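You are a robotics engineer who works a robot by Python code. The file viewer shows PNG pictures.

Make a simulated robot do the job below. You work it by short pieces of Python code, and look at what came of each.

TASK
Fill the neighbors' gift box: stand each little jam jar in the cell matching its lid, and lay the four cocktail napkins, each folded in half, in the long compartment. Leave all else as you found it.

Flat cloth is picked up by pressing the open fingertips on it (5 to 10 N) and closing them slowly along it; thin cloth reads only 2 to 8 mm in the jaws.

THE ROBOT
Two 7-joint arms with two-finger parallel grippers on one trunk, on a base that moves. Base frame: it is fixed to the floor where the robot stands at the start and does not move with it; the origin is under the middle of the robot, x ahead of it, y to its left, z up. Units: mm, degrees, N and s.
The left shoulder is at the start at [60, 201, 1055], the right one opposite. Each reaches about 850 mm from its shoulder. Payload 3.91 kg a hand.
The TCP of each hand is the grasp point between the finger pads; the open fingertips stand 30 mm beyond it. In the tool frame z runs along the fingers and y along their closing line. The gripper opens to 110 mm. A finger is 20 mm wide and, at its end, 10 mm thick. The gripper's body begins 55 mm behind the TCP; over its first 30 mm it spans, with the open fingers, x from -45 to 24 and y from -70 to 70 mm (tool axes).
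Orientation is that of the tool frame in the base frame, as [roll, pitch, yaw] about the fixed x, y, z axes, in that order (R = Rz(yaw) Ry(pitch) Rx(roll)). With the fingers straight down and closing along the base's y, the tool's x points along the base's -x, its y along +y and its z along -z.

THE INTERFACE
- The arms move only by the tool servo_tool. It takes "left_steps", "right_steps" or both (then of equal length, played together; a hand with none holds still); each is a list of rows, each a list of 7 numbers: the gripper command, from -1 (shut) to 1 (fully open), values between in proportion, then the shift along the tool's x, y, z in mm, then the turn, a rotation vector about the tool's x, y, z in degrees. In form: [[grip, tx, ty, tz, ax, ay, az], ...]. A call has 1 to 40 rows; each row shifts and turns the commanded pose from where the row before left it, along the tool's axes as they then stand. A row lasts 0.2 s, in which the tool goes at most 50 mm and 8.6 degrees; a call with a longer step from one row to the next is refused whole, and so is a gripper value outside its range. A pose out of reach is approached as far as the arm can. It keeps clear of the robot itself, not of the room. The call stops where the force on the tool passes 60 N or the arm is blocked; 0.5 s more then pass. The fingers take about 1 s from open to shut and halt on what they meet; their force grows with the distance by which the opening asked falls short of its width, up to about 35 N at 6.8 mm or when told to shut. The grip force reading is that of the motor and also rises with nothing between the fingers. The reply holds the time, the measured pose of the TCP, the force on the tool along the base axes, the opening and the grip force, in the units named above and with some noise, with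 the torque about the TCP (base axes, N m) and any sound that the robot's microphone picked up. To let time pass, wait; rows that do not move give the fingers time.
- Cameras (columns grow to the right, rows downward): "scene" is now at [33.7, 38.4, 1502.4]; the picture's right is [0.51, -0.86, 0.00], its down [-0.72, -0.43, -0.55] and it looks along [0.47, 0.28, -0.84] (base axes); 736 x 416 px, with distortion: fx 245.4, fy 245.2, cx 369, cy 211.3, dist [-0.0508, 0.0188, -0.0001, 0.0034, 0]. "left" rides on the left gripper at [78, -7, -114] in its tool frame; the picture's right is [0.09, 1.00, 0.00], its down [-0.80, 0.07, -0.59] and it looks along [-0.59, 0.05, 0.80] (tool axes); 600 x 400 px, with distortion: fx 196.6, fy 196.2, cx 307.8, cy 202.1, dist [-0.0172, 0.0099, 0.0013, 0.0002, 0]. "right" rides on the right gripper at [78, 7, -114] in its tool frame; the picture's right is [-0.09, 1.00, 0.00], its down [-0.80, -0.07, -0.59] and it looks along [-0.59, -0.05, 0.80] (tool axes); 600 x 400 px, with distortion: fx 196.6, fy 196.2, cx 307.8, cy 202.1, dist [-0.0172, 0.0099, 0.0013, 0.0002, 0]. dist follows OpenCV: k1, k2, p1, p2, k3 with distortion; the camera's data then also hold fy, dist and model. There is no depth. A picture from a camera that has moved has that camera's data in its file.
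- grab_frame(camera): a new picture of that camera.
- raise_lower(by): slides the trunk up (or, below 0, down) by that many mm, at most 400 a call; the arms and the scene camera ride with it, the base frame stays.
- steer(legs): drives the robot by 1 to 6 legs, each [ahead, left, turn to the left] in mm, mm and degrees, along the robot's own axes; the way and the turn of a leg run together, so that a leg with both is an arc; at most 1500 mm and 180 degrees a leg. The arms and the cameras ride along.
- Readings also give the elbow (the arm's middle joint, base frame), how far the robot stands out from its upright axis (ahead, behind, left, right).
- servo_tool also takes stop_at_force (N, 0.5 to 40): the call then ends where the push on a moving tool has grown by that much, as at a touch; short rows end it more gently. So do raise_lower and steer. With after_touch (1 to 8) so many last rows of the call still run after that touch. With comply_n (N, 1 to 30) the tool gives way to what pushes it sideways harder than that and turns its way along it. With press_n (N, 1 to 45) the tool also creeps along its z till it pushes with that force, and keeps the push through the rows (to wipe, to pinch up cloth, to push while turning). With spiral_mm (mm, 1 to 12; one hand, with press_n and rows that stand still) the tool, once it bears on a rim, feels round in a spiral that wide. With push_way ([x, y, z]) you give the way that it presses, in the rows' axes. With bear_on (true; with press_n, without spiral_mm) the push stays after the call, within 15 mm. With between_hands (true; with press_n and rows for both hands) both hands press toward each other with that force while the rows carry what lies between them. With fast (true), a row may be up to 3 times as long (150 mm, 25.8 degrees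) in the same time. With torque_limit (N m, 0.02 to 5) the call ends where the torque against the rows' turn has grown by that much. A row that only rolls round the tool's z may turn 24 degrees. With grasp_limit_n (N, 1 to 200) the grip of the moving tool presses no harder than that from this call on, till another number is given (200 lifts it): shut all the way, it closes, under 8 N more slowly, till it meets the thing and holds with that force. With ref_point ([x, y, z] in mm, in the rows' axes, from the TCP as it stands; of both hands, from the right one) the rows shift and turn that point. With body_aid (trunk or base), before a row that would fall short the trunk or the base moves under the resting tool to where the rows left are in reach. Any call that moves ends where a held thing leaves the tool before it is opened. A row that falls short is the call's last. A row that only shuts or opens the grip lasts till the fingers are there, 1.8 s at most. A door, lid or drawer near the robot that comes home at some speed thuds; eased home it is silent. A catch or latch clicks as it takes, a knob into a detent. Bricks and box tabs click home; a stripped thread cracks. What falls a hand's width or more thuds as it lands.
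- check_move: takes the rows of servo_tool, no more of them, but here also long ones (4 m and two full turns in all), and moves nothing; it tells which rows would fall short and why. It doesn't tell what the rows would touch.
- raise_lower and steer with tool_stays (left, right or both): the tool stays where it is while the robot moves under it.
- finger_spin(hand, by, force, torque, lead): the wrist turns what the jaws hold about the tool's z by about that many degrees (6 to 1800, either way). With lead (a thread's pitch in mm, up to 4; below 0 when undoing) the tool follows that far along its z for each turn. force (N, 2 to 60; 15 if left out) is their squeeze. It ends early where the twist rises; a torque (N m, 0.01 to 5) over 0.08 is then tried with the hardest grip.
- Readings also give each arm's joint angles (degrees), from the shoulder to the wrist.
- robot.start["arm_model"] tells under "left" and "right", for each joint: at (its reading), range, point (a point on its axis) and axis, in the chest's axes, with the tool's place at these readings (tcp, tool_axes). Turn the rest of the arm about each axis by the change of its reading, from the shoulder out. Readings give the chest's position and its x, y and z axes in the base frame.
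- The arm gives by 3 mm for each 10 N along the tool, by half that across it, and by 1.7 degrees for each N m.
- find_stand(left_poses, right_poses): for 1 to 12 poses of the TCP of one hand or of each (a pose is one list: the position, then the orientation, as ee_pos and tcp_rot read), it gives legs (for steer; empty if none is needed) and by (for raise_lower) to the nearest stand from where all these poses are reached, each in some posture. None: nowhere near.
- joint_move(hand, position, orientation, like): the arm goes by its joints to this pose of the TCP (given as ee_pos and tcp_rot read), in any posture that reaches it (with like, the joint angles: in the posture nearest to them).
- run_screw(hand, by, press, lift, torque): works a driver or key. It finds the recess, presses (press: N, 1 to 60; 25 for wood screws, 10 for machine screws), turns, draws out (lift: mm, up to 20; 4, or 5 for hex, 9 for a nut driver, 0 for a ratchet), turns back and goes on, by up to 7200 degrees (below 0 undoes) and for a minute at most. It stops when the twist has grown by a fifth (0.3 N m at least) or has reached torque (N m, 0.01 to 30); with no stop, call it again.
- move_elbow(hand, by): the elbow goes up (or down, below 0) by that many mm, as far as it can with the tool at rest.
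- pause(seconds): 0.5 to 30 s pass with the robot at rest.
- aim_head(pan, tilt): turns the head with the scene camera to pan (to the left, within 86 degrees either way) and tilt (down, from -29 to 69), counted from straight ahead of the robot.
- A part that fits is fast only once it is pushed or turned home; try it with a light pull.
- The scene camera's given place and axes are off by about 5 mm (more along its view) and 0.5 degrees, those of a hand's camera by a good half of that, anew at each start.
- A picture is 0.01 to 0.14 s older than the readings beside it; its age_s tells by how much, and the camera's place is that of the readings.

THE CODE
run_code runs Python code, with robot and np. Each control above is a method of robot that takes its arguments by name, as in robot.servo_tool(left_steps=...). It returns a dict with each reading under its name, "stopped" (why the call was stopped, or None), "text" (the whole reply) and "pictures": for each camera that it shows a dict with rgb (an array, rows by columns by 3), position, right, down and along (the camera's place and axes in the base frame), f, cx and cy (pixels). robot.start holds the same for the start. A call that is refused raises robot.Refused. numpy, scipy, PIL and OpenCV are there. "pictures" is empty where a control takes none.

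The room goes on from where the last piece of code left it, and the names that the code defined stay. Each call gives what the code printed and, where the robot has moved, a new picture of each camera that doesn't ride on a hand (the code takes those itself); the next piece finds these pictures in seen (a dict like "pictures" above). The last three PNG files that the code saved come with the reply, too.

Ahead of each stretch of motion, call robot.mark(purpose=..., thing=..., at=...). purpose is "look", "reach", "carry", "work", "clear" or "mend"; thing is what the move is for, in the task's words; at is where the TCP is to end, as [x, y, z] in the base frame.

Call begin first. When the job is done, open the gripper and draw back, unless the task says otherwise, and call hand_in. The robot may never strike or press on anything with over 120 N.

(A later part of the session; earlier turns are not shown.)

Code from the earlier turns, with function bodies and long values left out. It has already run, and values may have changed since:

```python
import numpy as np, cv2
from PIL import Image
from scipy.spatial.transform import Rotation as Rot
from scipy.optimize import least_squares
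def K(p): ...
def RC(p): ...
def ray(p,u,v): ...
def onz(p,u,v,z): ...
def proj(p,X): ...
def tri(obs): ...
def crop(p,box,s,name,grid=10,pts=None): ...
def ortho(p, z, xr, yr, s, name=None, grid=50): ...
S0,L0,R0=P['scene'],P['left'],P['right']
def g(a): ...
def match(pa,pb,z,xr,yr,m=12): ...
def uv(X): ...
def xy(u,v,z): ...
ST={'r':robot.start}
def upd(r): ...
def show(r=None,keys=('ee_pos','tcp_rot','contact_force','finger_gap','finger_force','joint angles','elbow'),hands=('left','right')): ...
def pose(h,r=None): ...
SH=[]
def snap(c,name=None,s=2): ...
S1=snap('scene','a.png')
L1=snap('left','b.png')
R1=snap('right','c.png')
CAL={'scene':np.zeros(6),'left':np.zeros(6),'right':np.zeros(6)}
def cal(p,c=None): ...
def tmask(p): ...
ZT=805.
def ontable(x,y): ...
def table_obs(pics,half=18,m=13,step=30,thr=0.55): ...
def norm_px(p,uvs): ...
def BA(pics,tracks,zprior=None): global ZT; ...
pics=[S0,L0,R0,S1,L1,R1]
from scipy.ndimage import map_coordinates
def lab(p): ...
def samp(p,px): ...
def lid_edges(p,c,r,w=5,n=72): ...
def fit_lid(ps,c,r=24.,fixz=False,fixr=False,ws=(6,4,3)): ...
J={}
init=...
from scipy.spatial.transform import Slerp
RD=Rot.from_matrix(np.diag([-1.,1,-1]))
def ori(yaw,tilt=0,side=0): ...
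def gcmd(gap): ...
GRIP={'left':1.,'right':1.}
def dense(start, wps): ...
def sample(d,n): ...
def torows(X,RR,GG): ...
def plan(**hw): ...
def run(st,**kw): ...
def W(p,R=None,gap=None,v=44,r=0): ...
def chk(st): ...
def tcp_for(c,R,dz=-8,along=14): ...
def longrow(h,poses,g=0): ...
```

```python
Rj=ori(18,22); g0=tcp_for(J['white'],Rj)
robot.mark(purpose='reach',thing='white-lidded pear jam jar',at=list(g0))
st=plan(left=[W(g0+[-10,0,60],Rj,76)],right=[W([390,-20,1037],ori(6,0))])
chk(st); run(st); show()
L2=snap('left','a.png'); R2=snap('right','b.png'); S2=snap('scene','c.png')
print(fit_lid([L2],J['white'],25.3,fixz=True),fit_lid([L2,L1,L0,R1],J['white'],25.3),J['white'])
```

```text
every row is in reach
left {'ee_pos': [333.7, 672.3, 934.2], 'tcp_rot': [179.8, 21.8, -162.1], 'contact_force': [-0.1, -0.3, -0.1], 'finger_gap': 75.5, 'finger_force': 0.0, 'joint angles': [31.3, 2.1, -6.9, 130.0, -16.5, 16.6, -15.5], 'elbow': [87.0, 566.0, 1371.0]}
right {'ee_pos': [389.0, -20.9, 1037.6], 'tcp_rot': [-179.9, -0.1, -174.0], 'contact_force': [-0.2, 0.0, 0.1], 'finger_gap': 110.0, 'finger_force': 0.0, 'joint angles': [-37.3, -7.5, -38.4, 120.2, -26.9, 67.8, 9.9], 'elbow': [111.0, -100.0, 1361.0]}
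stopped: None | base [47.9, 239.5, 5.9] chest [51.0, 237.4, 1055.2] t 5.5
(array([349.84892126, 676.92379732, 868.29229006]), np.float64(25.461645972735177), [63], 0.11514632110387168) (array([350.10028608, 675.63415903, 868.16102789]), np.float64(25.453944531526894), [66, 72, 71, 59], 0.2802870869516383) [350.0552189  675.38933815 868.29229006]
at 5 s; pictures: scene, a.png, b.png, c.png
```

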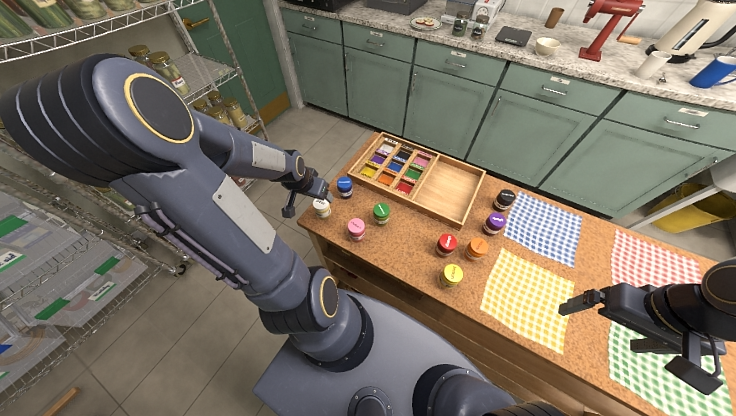

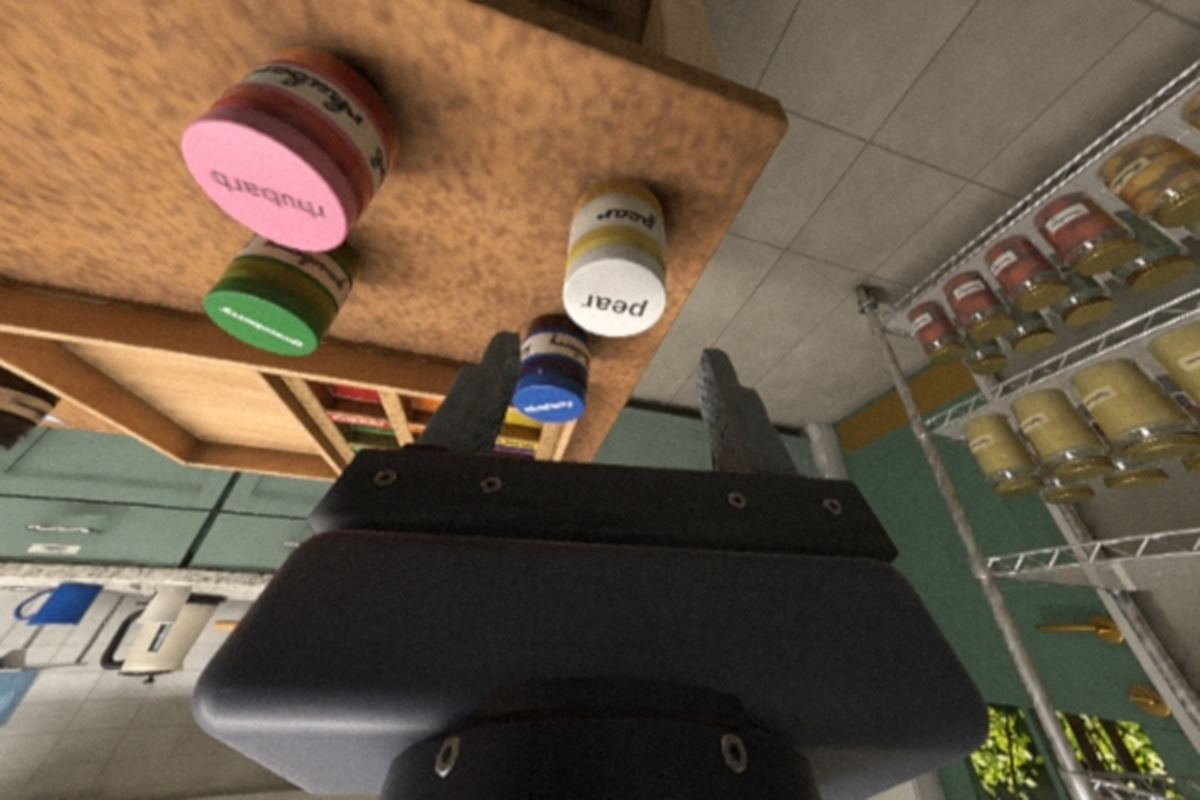

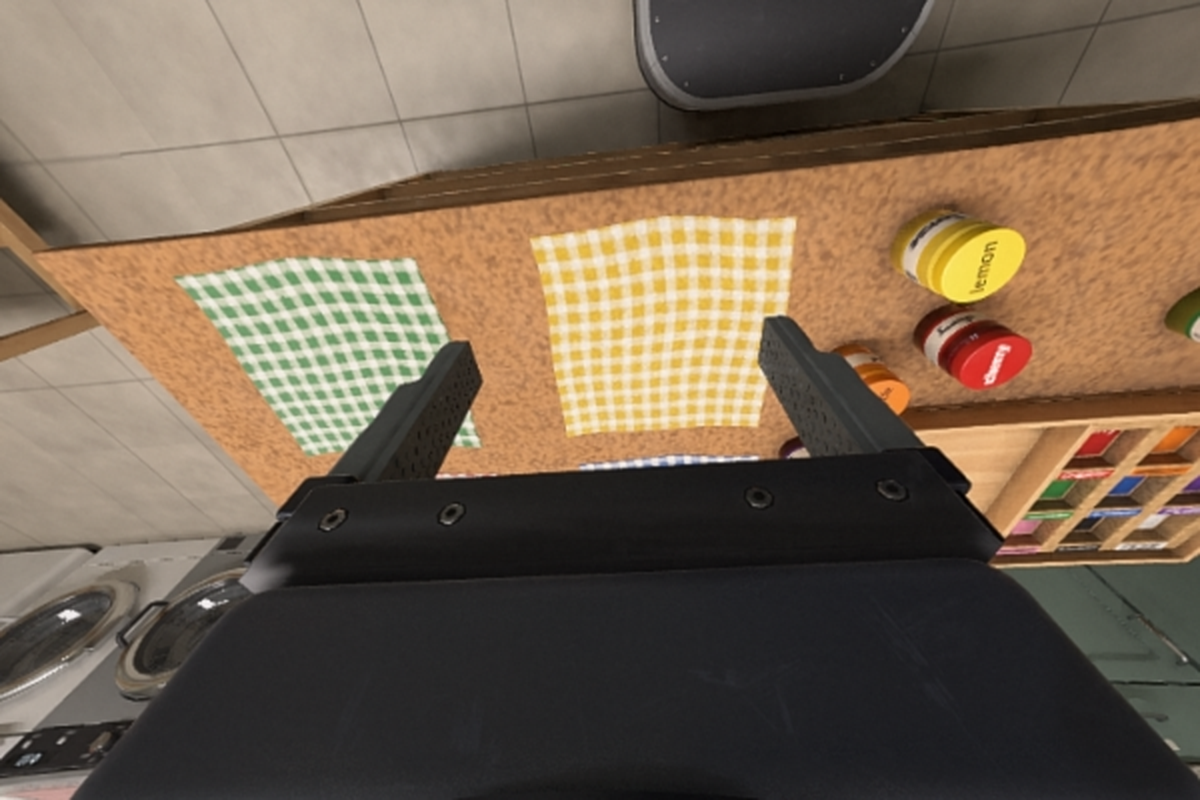

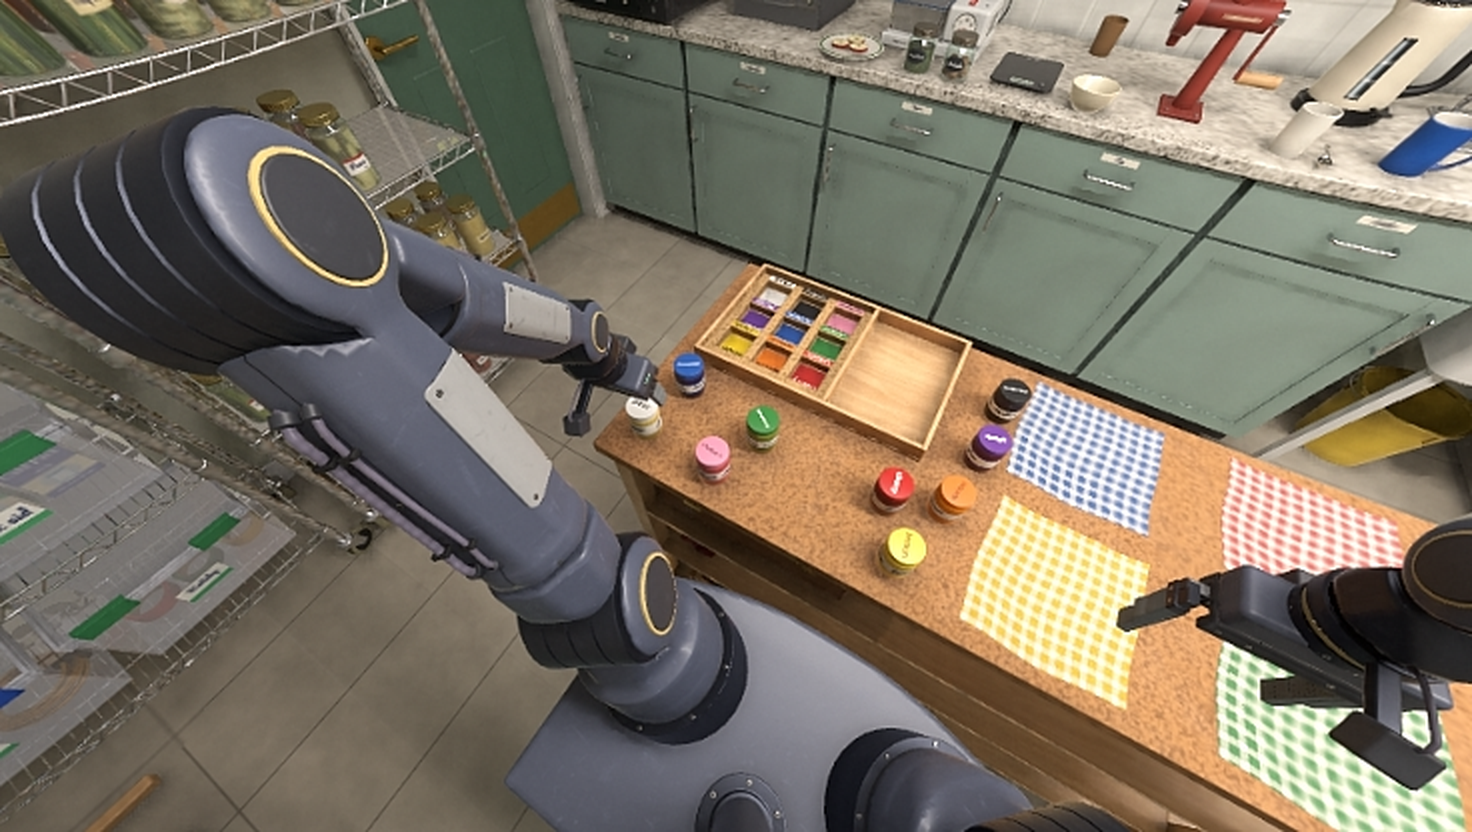

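```python
def grip(h,gap,n=1,**kw):
    return run({h+'_steps':[[gcmd(gap),0,0,0,0,0,0]]*n},**kw)
c=np.array([350,676.2,868.3]); g0=tcp_for(c,Rj)
st=plan(left=[W(g0,Rj,72,v=28)]); st['left_steps'].append([-1,0,0,0,0,0,0])
run(st); show(hands=['left'])
L3=snap('left','a.png')
f=fit_lid([L3],c,25.4,fixr=True); print(f); p,R=pose('left'); print('lid in tool',R.inv().apply(f[0]-p), 'target',g0)
print(fit_lid([L3],c,25.4,fixz=True))
```

```text
left {'ee_pos': [346.6, 674.9, 873.6], 'tcp_rot': [-179.9, 22.2, -162.1], 'contact_force': [0.0, -0.2, -0.1], 'finger_gap': 50.8, 'finger_force': 35.0, 'joint angles': [32.3, 15.0, -9.1, 129.9, -17.1, 3.1, -15.5], 'elbow': [146.0, 606.0, 1346.0]}
stopped: None | base [47.9, 239.5, 5.9] chest [51.3, 237.7, 1055.1] t 8.5
(array([352.96756121, 675.58886864, 867.72451707]), np.float64(25.4), [8], 0.0450636678774714)
lid in tool [-3.58619656 -1.28795659  7.81166036] target [345.01219142 674.57936275 873.28057396]
(array([352.16939659, 675.29517123, 868.3       ]), np.float64(25.225030076120614), [8], 0.0451350017052512)
at 9 s; pictures: scene, a.png
```

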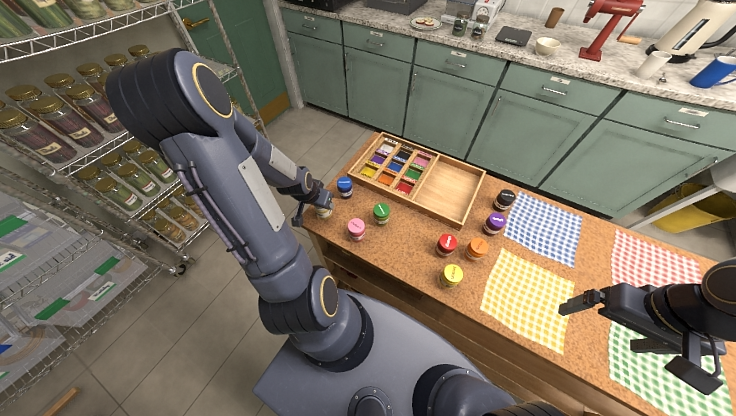

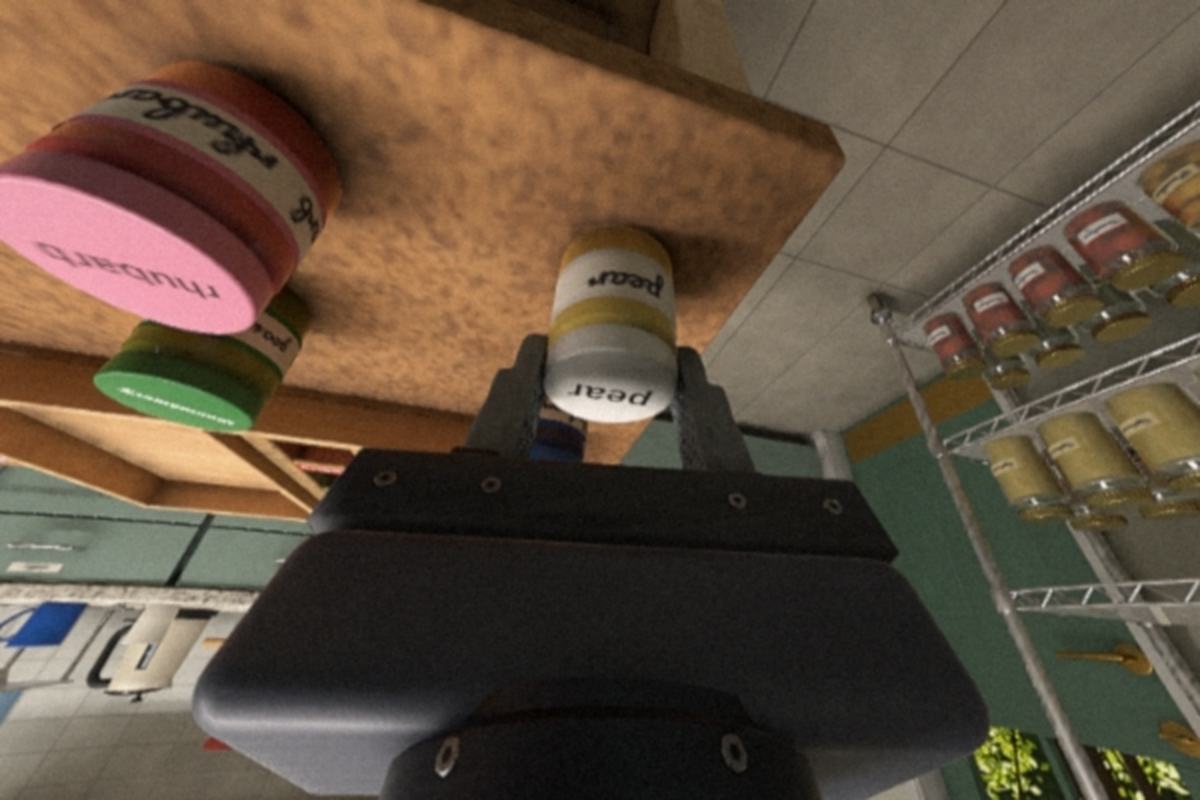

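```python
def circ(c,r,z,n=90): a=np.linspace(0,2*np.pi,n); return np.c_[c[0]+r*np.cos(a),c[1]+r*np.sin(a),np.full(n,z)]
p,R=pose('left'); HOLD=dict(top=R.inv().apply(c+[0.8,-0.3,0]-p),up=R.inv().apply([0,0,1.]))
print(HOLD)
crop(L3,(250,95,360,225),8,'a.png',pts=np.r_[proj(cal(L3),circ(c+[.8,-.3,0],25.4,868.3)),proj(cal(L3),circ(c+[.8,-.3,0],25.4,ZT))])
cw=np.array([728,678,874.3]); g1=cw-Rj.apply(HOLD['top'])
robot.mark(purpose='carry',thing='white-lidded pear jam jar',at=list(g1))
run(plan(left=[W(p+[0,0,100],r=25,v=40),W(g1+[-110,0,92],r=60),W(g1+[-6,0,62],Rj)])); show(hands=['left'])
L4=snap('left','b.png')
ortho(cal(L4),830,(520,830),(440,760),3,'c.png');
```

```text
{'top': array([-1.98244   , -0.32790001,  6.53394316]), 'up': array([-0.37784079, -0.00161595, -0.92586917])}
left {'ee_pos': [717.5, 677.7, 942.6], 'tcp_rot': [-180.0, 22.2, -161.7], 'contact_force': [-0.3, 0.0, -1.9], 'finger_gap': 50.8, 'finger_force': 35.4, 'joint angles': [11.2, 55.3, -0.4, 47.0, -22.8, 52.3, 7.0], 'elbow': [348.0, 588.0, 1217.0]}
stopped: None | base [47.9, 239.5, 5.9] chest [52.3, 237.6, 1055.3] t 11.7
at 12 s; pictures: scene, a.png, b.png, c.png
```

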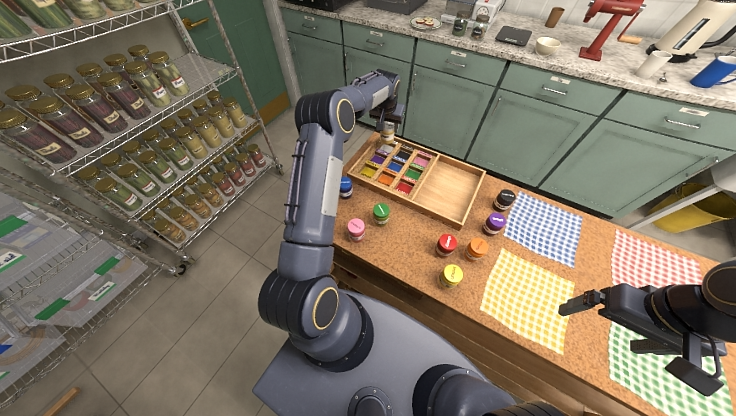

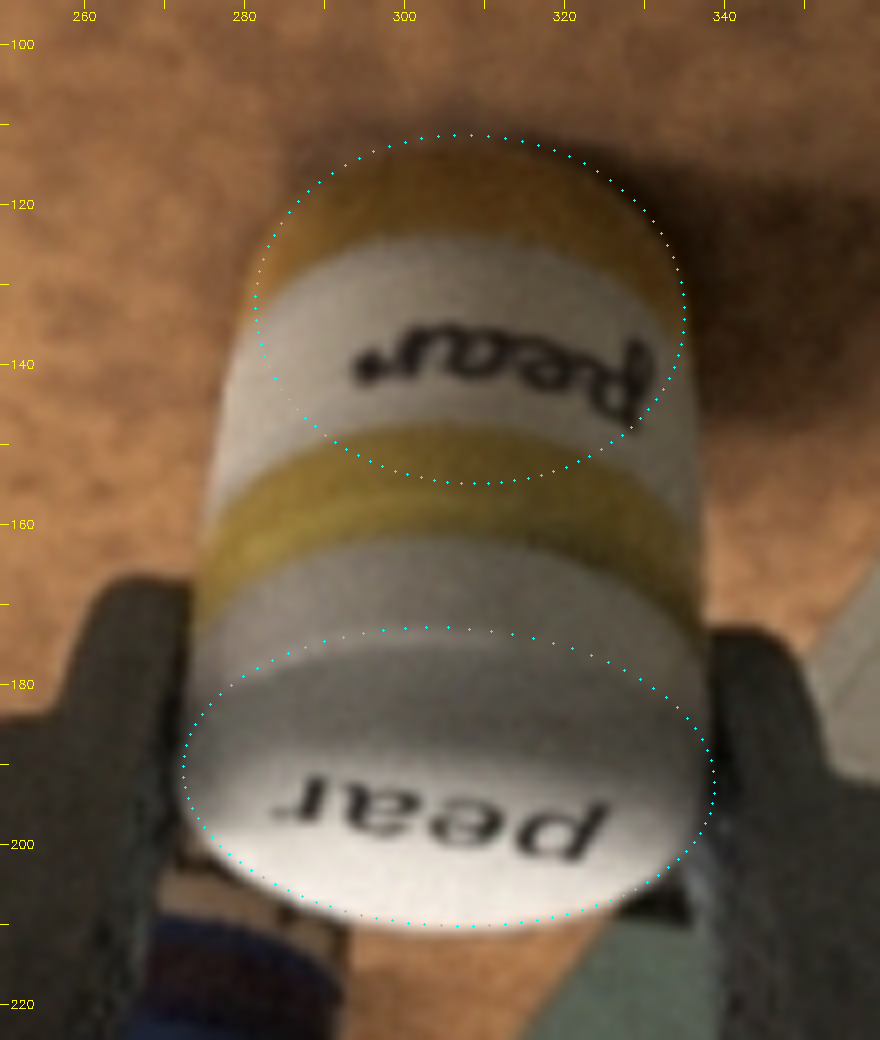

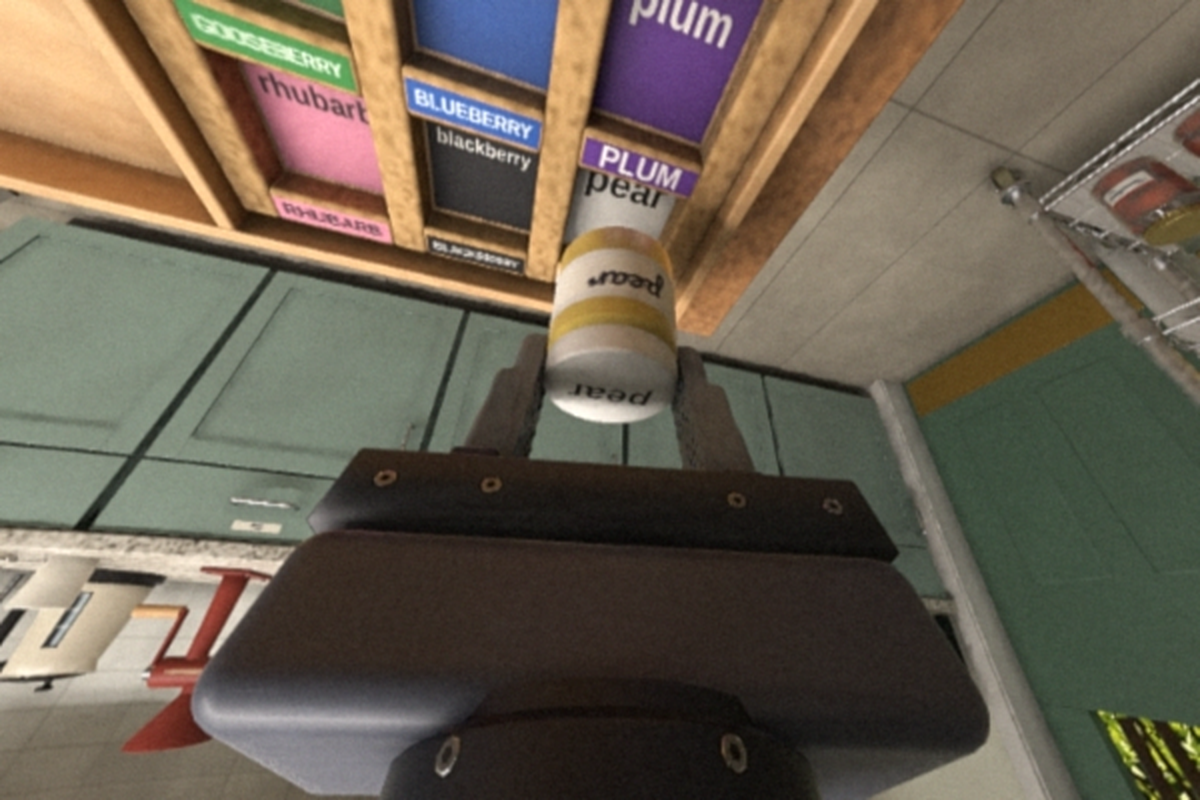

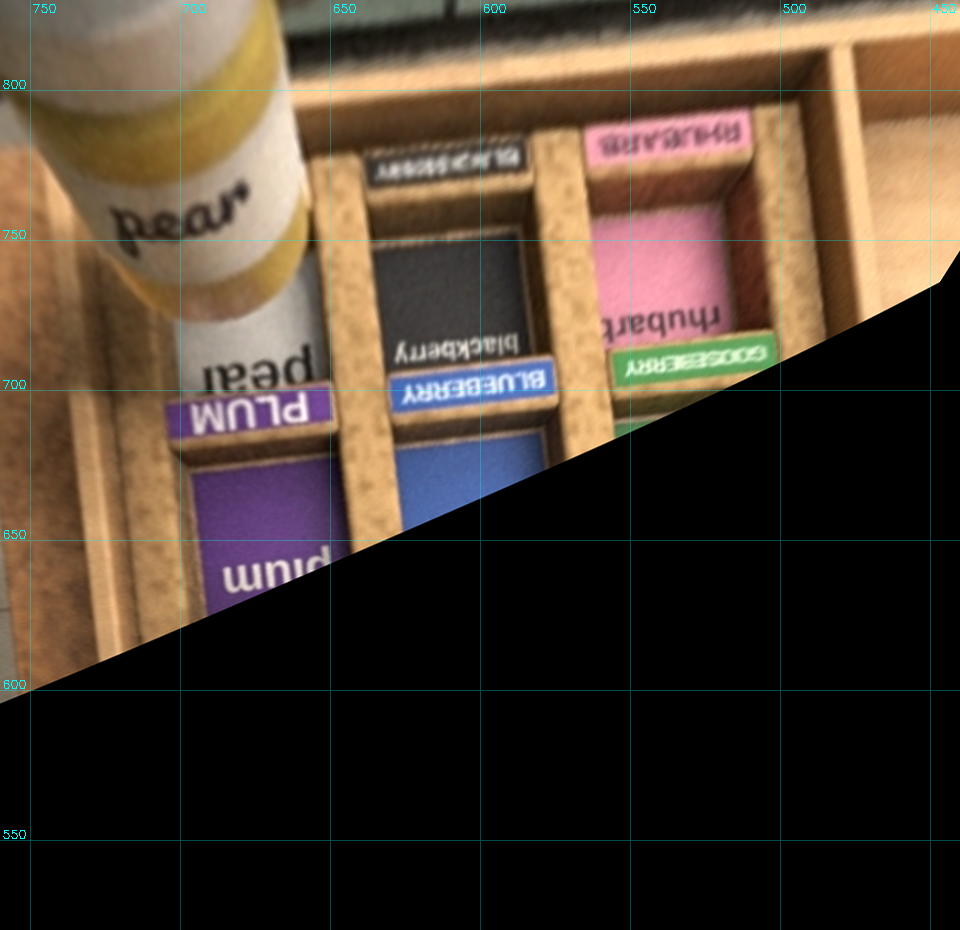

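```python
def label_c(p,z,c0):
    q=cal(p); s=3; a=ortho(q,z,(c0[0]-16,c0[0]+16),(c0[1]-40,c0[1]+40),s); return a
rows=[]
for p in (L4,S0,S2,R0,R2):
    rows.append(ortho(cal(p),830,(660,810),(490,730),2.2,'t.png',grid=25)); rows[-1]=np.array(Image.open('t.png'))
rows.append(np.zeros_like(rows[0]))
Image.fromarray(np.vstack([np.hstack(rows[:3]),np.hstack(rows[3:])])).save('a.png')
ortho(cal(L4),830,(660,810),(490,730),6,'b.png',grid=10);
```

```text
at 12 s; pictures: t.png, a.png, b.png
```

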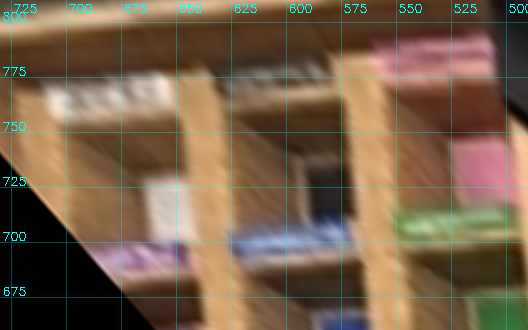

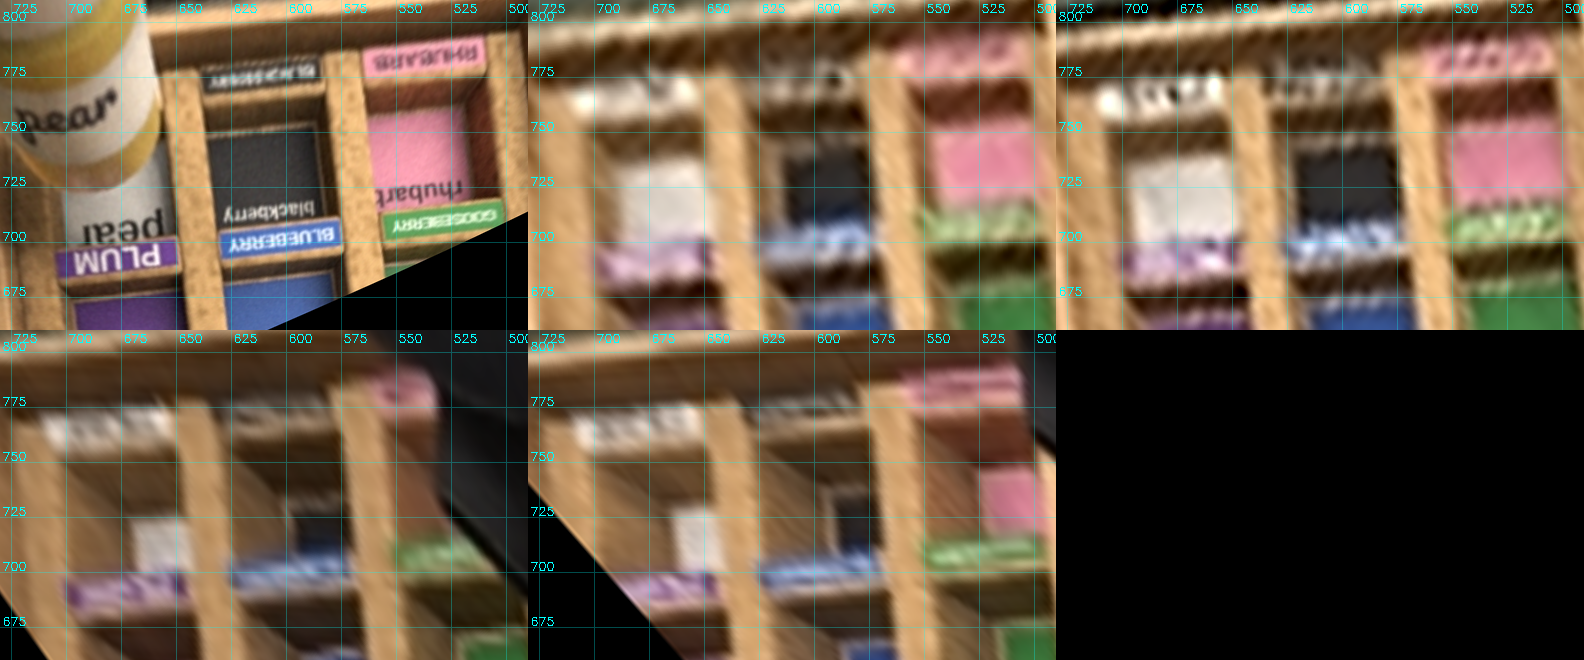

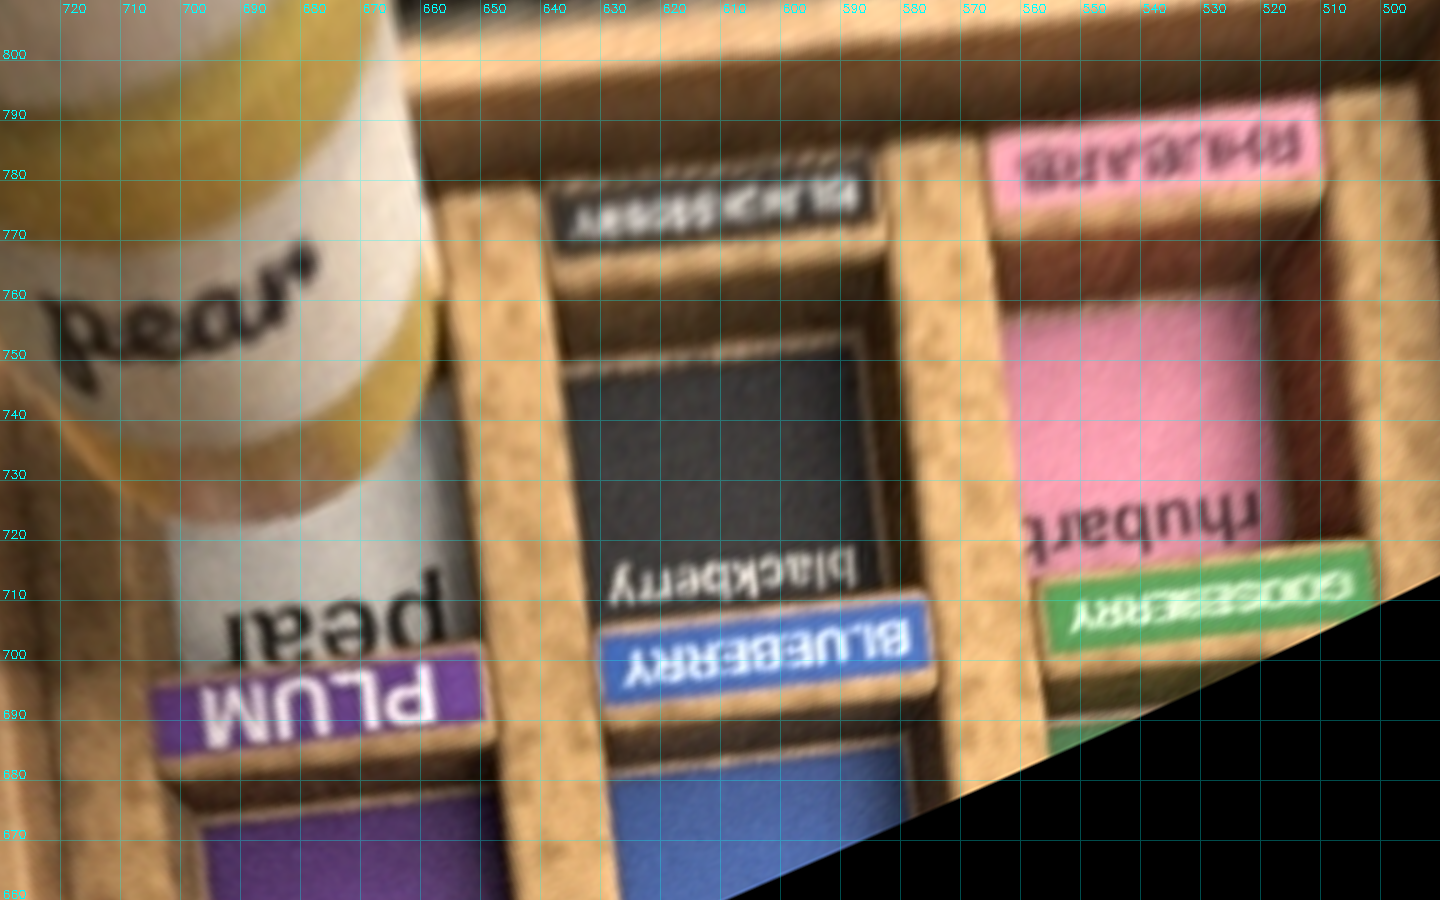

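```python
GA=np.radians(6.7); EU=np.array([np.cos(GA),np.sin(GA),0]); EV=np.array([-np.sin(GA),np.cos(GA),0]); PITCH=74.4
CB=np.array([737.,606.5,0])
IJ={'white':(0,1),'black':(0,0),'pink':(0,-1),'purple':(-1,1),'blue':(-1,0),'green':(-1,-1),'yellow':(-2,1),'orange':(-2,0),'red':(-2,-1)}
def cell(k): return CB+PITCH*(IJ[k][0]*EU+IJ[k][1]*EV)
JH=868.3-801
HOLD['top']=HOLD['top']+Rj.inv().apply([0.9,0.3,0])+[0,-.2,0]
def jar_now():
    p,R=pose('left'); t=p+R.apply(HOLD['top']); return t,t-JH*R.apply(HOLD['up'])
def tcp_bottom(c,zb,R): return np.array([c[0],c[1],zb])-R.apply(HOLD['top']-JH*HOLD['up'])
print(jar_now(),cell('white'))
run(plan(left=[W(tcp_bottom(cell('white'),838,Rj),Rj,v=25)])); print(jar_now())
L5=snap('left','a.png')
sq=lambda c,z,hw=28:np.array([c+EU*a+EV*b+[0,0,z] for t in np.linspace(-hw,hw,20) for a,b in((t,hw),(t,-hw),(hw,t),(-hw,t))])
t,b=jar_now()
crop(L5,(210,50,400,225),6,'b.png',pts=np.r_[proj(cal(L5),sq(cell('white'),829)),proj(cal(L5),sq(cell('black'),829)),proj(cal(L5),circ(t,25.2,t[2])),proj(cal(L5),circ(b,25.2,b[2]))])
```

```text
(array([722.65075456, 678.855014  , 937.30277234]), array([722.6165728 , 678.95825591, 870.00286021])) [728.31969716 680.39189633   0.        ]
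(array([728.84492126, 680.49538155, 904.78446849]), array([728.58802276, 680.52755213, 837.4849665 ]))
at 13 s; pictures: scene, a.png, b.png
```

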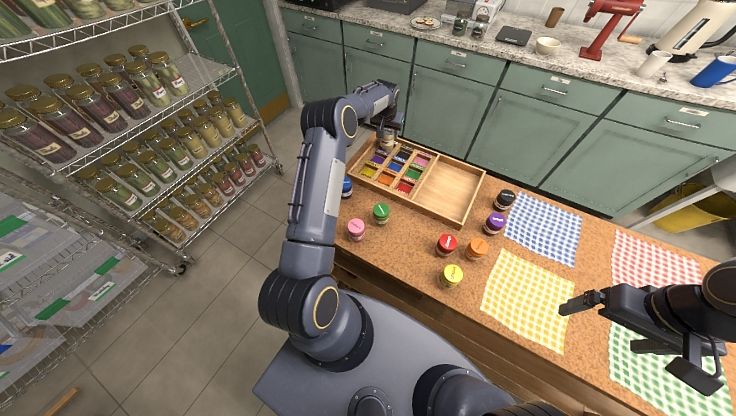

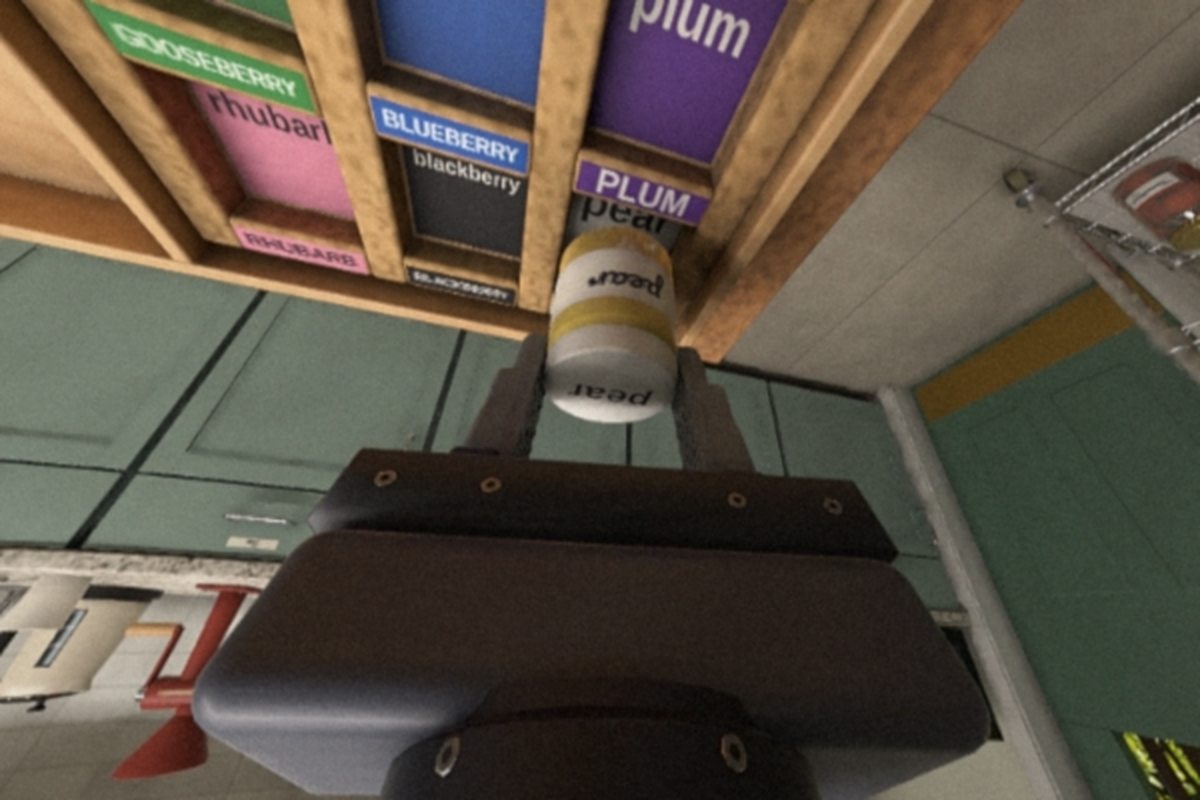

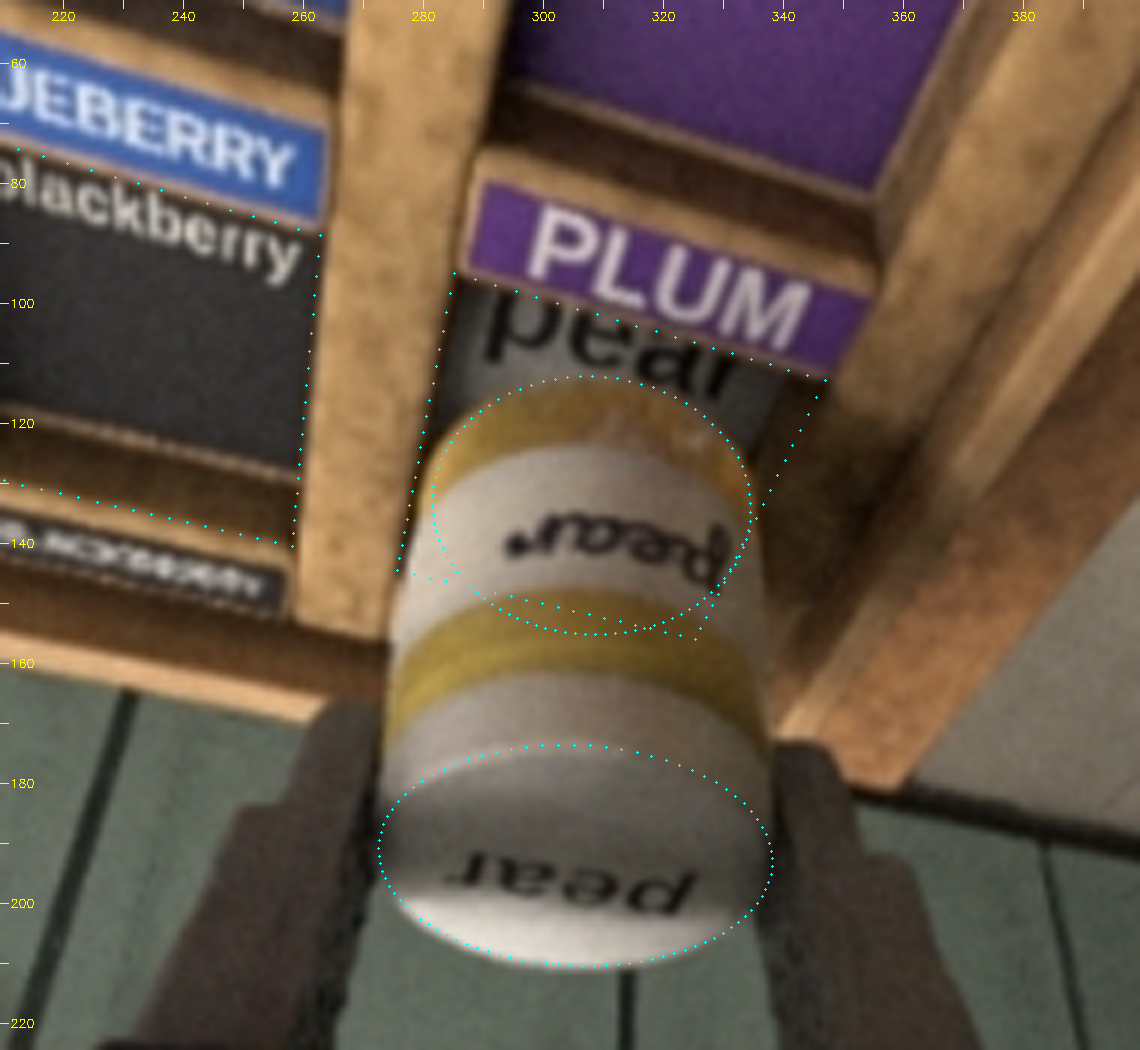

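```python
def line_rows(h,target,step,g=None,Rt=None):
    p,R=pose(h); d=np.array(target)-p; n=max(1,int(np.ceil(np.linalg.norm(d)/step)))
    X=p+np.outer(np.arange(n+1)/n,d); RR=Slerp([0,1],Rot.concatenate([R,Rt if Rt is not None else R]))(np.arange(n+1)/n)
    return torows(X,RR,np.full(n+1,GRIP[h] if g is None else g))
p,R=pose('left')
run({'left_steps':line_rows('left',p+[-.3,-.1,-33],4)},stop_at_force=5); show(hands=['left']); print(jar_now())
```

```text
STOPPED stopped in row 5 (left hand): the force on the tool changed by as much as was asked; the commanded pose now lies on the row's line, as far along as the tool got
left {'ee_pos': [723.7, 678.9, 900.4], 'tcp_rot': [179.9, 22.0, -162.3], 'contact_force': [0.2, 0.2, -0.1], 'finger_gap': 50.8, 'finger_force': 35.0, 'joint angles': [12.5, 59.8, -0.6, 45.7, -22.7, 49.0, 6.3], 'elbow': [361.0, 590.0, 1192.9]}
stopped: stopped in row 5 (left hand): the force on the tool changed by as much as was asked; the commanded pose now lies on the row's line, as far along as the tool got | base [47.9, 239.5, 5.9] chest [52.2, 237.5, 1055.2] t 14.2
(array([728.84158587, 680.00693953, 895.08363561]), array([728.55152125, 680.14268246, 827.7843976 ]))
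at 14 s; pictures: scene
```

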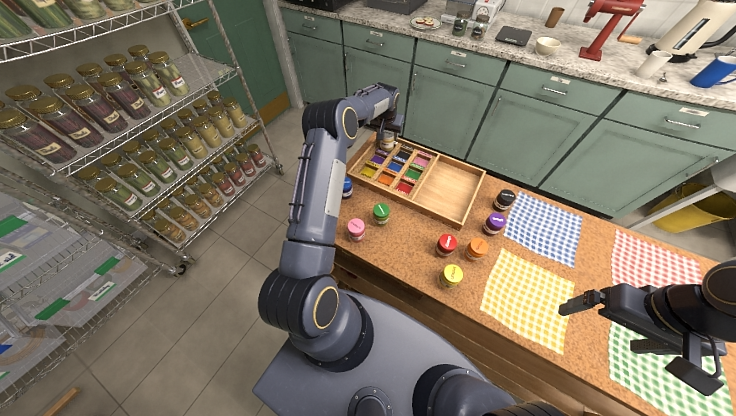

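```python
print(ST['r']['left_moment'])
L6=snap('left'); print(ST['r']['left_moment'],ST['r']['left_contact_force'])
t,b=jar_now()
crop(L6,(240,70,380,225),7,'a.png')
crop(L6,(240,70,380,225),7,'b.png',pts=np.r_[proj(cal(L6),sq(cell('white'),829)),proj(cal(L6),sq(cell('black'),829)),proj(cal(L6),circ(t,25.2,t[2])),proj(cal(L6),circ(b,25.2,b[2]))])
S=snap('scene'); crop(S,(355,110,425,180),12,'c.png')
```

```text
[0.01, 0.02, 0.01]
[0.01, 0.02, 0.01] [0.2, 0.2, -0.1]
at 14 s; pictures: a.png, b.png, c.png
```

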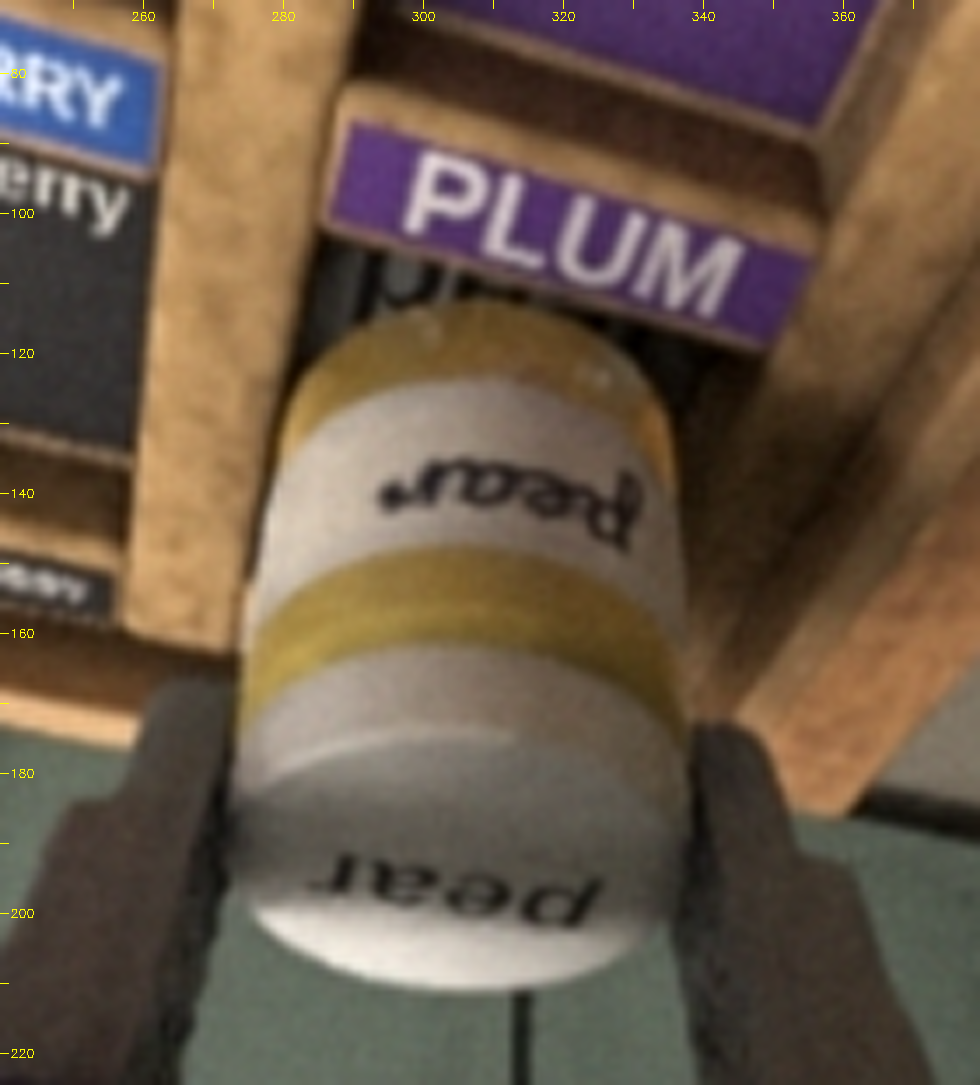

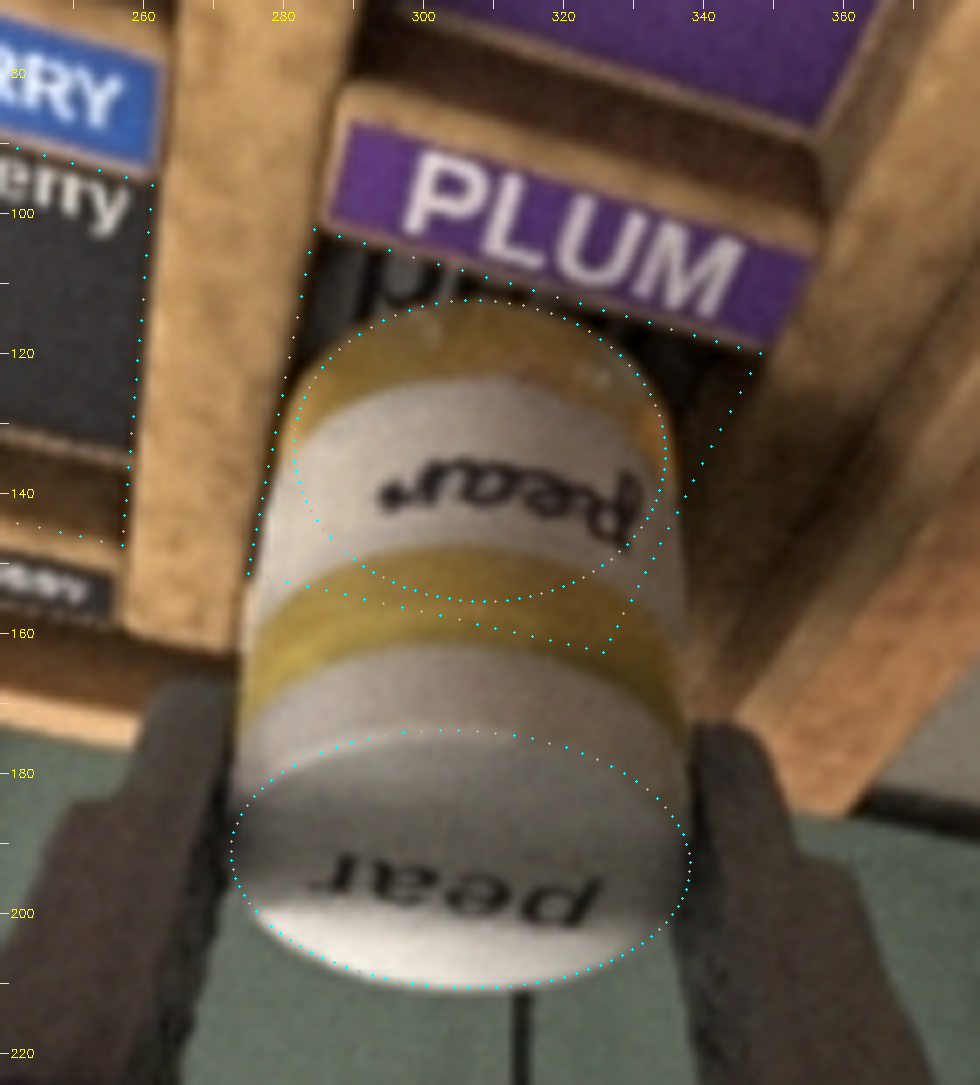

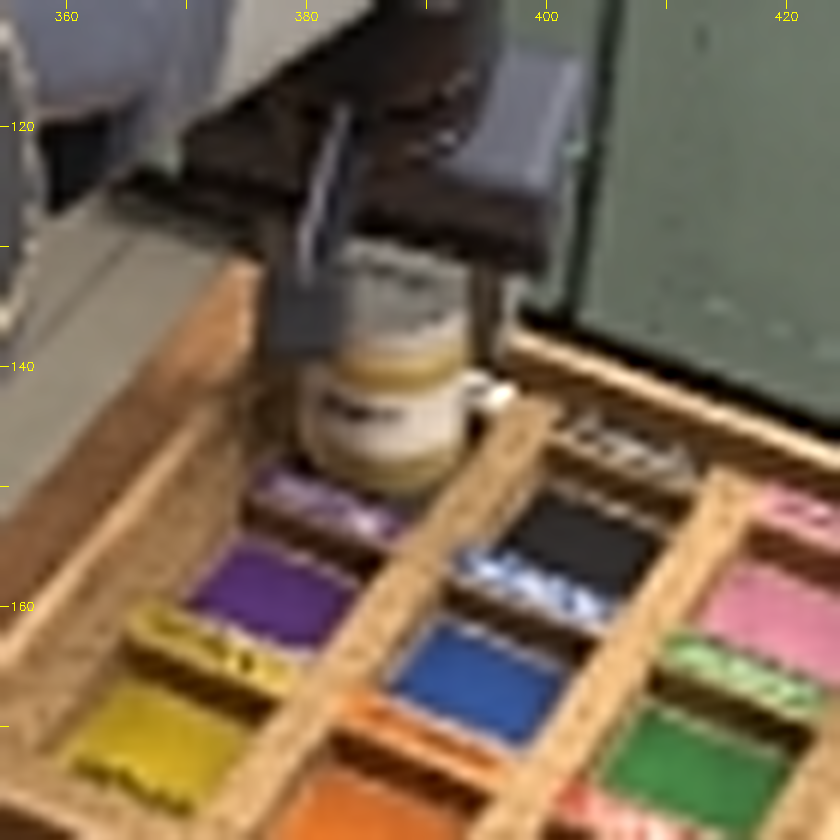

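```python
def edge_pts(p,pa,pb,w=4,n=25):
    pa=np.array(pa,float);pb=np.array(pb,float); d=(pb-pa)/np.linalg.norm(pb-pa); nn=np.array([-d[1],d[0]]); out=[]
    ts=np.arange(-w,w+.01,.2)
    for a in np.linspace(0,1,n):
        c=pa+(pb-pa)*a; s=sum(samp(p,c+k*d+np.outer(ts,nn)) for k in(-1,0,1))/3
        gr=np.linalg.norm(s[4:]-s[:-4],axis=1); k=gr.argmax(); lo=max(0,k-8);hi=min(len(gr),k+9); ww=np.clip(gr[lo:hi]-.6*gr[k],0,None)
        out.append(c+nn*(ts[0]+((ww*np.arange(lo,hi)).sum()/ww.sum()+2)*.2))
    return np.array(out)
def sil_dist(p,E,t,up):
    q=cal(p); D=norm_px(p,E)@RC(q); n=np.cross(D,up); n/=np.linalg.norm(n,axis=1)[:,None]
    return (n@(t-q['position']))
for p in (L3,L4,L5,L6):
    t=p['tcp']+p['R'].apply(HOLD['top']); up=p['R'].apply(HOLD['up'])
    a=sil_dist(p,edge_pts(p,(279,138),(275.5,158),3,6),t,up); b=sil_dist(p,edge_pts(p,(336,138),(337.5,160),3,6),t,up)
    print(a.round(1),b.round(1))
# cell rim lines in box axes relative to the white cell centre
for p in (L4,L5,L6):
    q=cal(p); o=[]
    for nm,k,(a0,b0),(a1,b1) in [('w near','white',(-28,-20),(-28,20)),('w right','white',(-22,-28),(-12,-28)),('w left','white',(-24,28),(-16,28)),('pl far','purple',(28,-20),(28,20)),('pl right','purple',(-5,-28),(22,-28)),('pl left','purple',(-5,28),(22,28)),('bk far','black',(28,-20),(28,20)),('bk near','black',(-28,-20),(-28,20)),('bk left','black',(-20,28),(20,28)),('bk right','black',(-20,-28),(20,-28))]:
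        A=proj(q,[cell(k)+EU*a0+EV*b0+[0,0,829],cell(k)+EU*a1+EV*b1+[0,0,829]])
        X=np.array([onz(q,*e,829) for e in edge_pts(p,A[0],A[1],2.6,10)])-cell(k)
        o.append((nm,round(float(np.median(X@(EU if a0==a1 else EV))),1)))
    print(o)
ortho(cal(L6),829,(660,790),(570,730),8,'a.png',grid=10);
```

```text
[-26.8 -27.1 -27.  -27.1 -27.2 -25.1] [26.1 26.4 26.4 26.4 26.4 26.4]
[-28.  -27.5 -27.3 -27.2 -27.2 -27.3] [26.4 27.1 26.3 26.6 26.4 26.2]
[-27.  -27.3 -27.2 -28.1 -28.2 -27.5] [26.1 26.3 26.2 26.2 26.1 27.1]
[-26.9 -27.2 -27.2 -27.1 -27.8 -27.8] [26.5 26.4 26.4 26.8 26.6 24.4]
[('w near', -29.4), ('w right', -28.6), ('w left', 28.7), ('pl far', 29.0), ('pl right', -27.9), ('pl left', 29.0), ('bk far', 28.7), ('bk near', -29.4), ('bk left', 28.7), ('bk right', -28.4)]
[('w near', -28.2), ('w right', -28.3), ('w left', 29.3), ('pl far', 28.8), ('pl right', -27.8), ('pl left', 29.0), ('bk far', 28.2), ('bk near', -29.3), ('bk left', 28.9), ('bk right', -28.0)]
[('w near', -27.9), ('w right', -28.3), ('w left', 29.5), ('pl far', 28.7), ('pl right', -27.8), ('pl left', 29.0), ('bk far', 28.0), ('bk near', -28.9), ('bk left', 29.0), ('bk right', -27.9)]
at 14 s; pictures: a.png
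```

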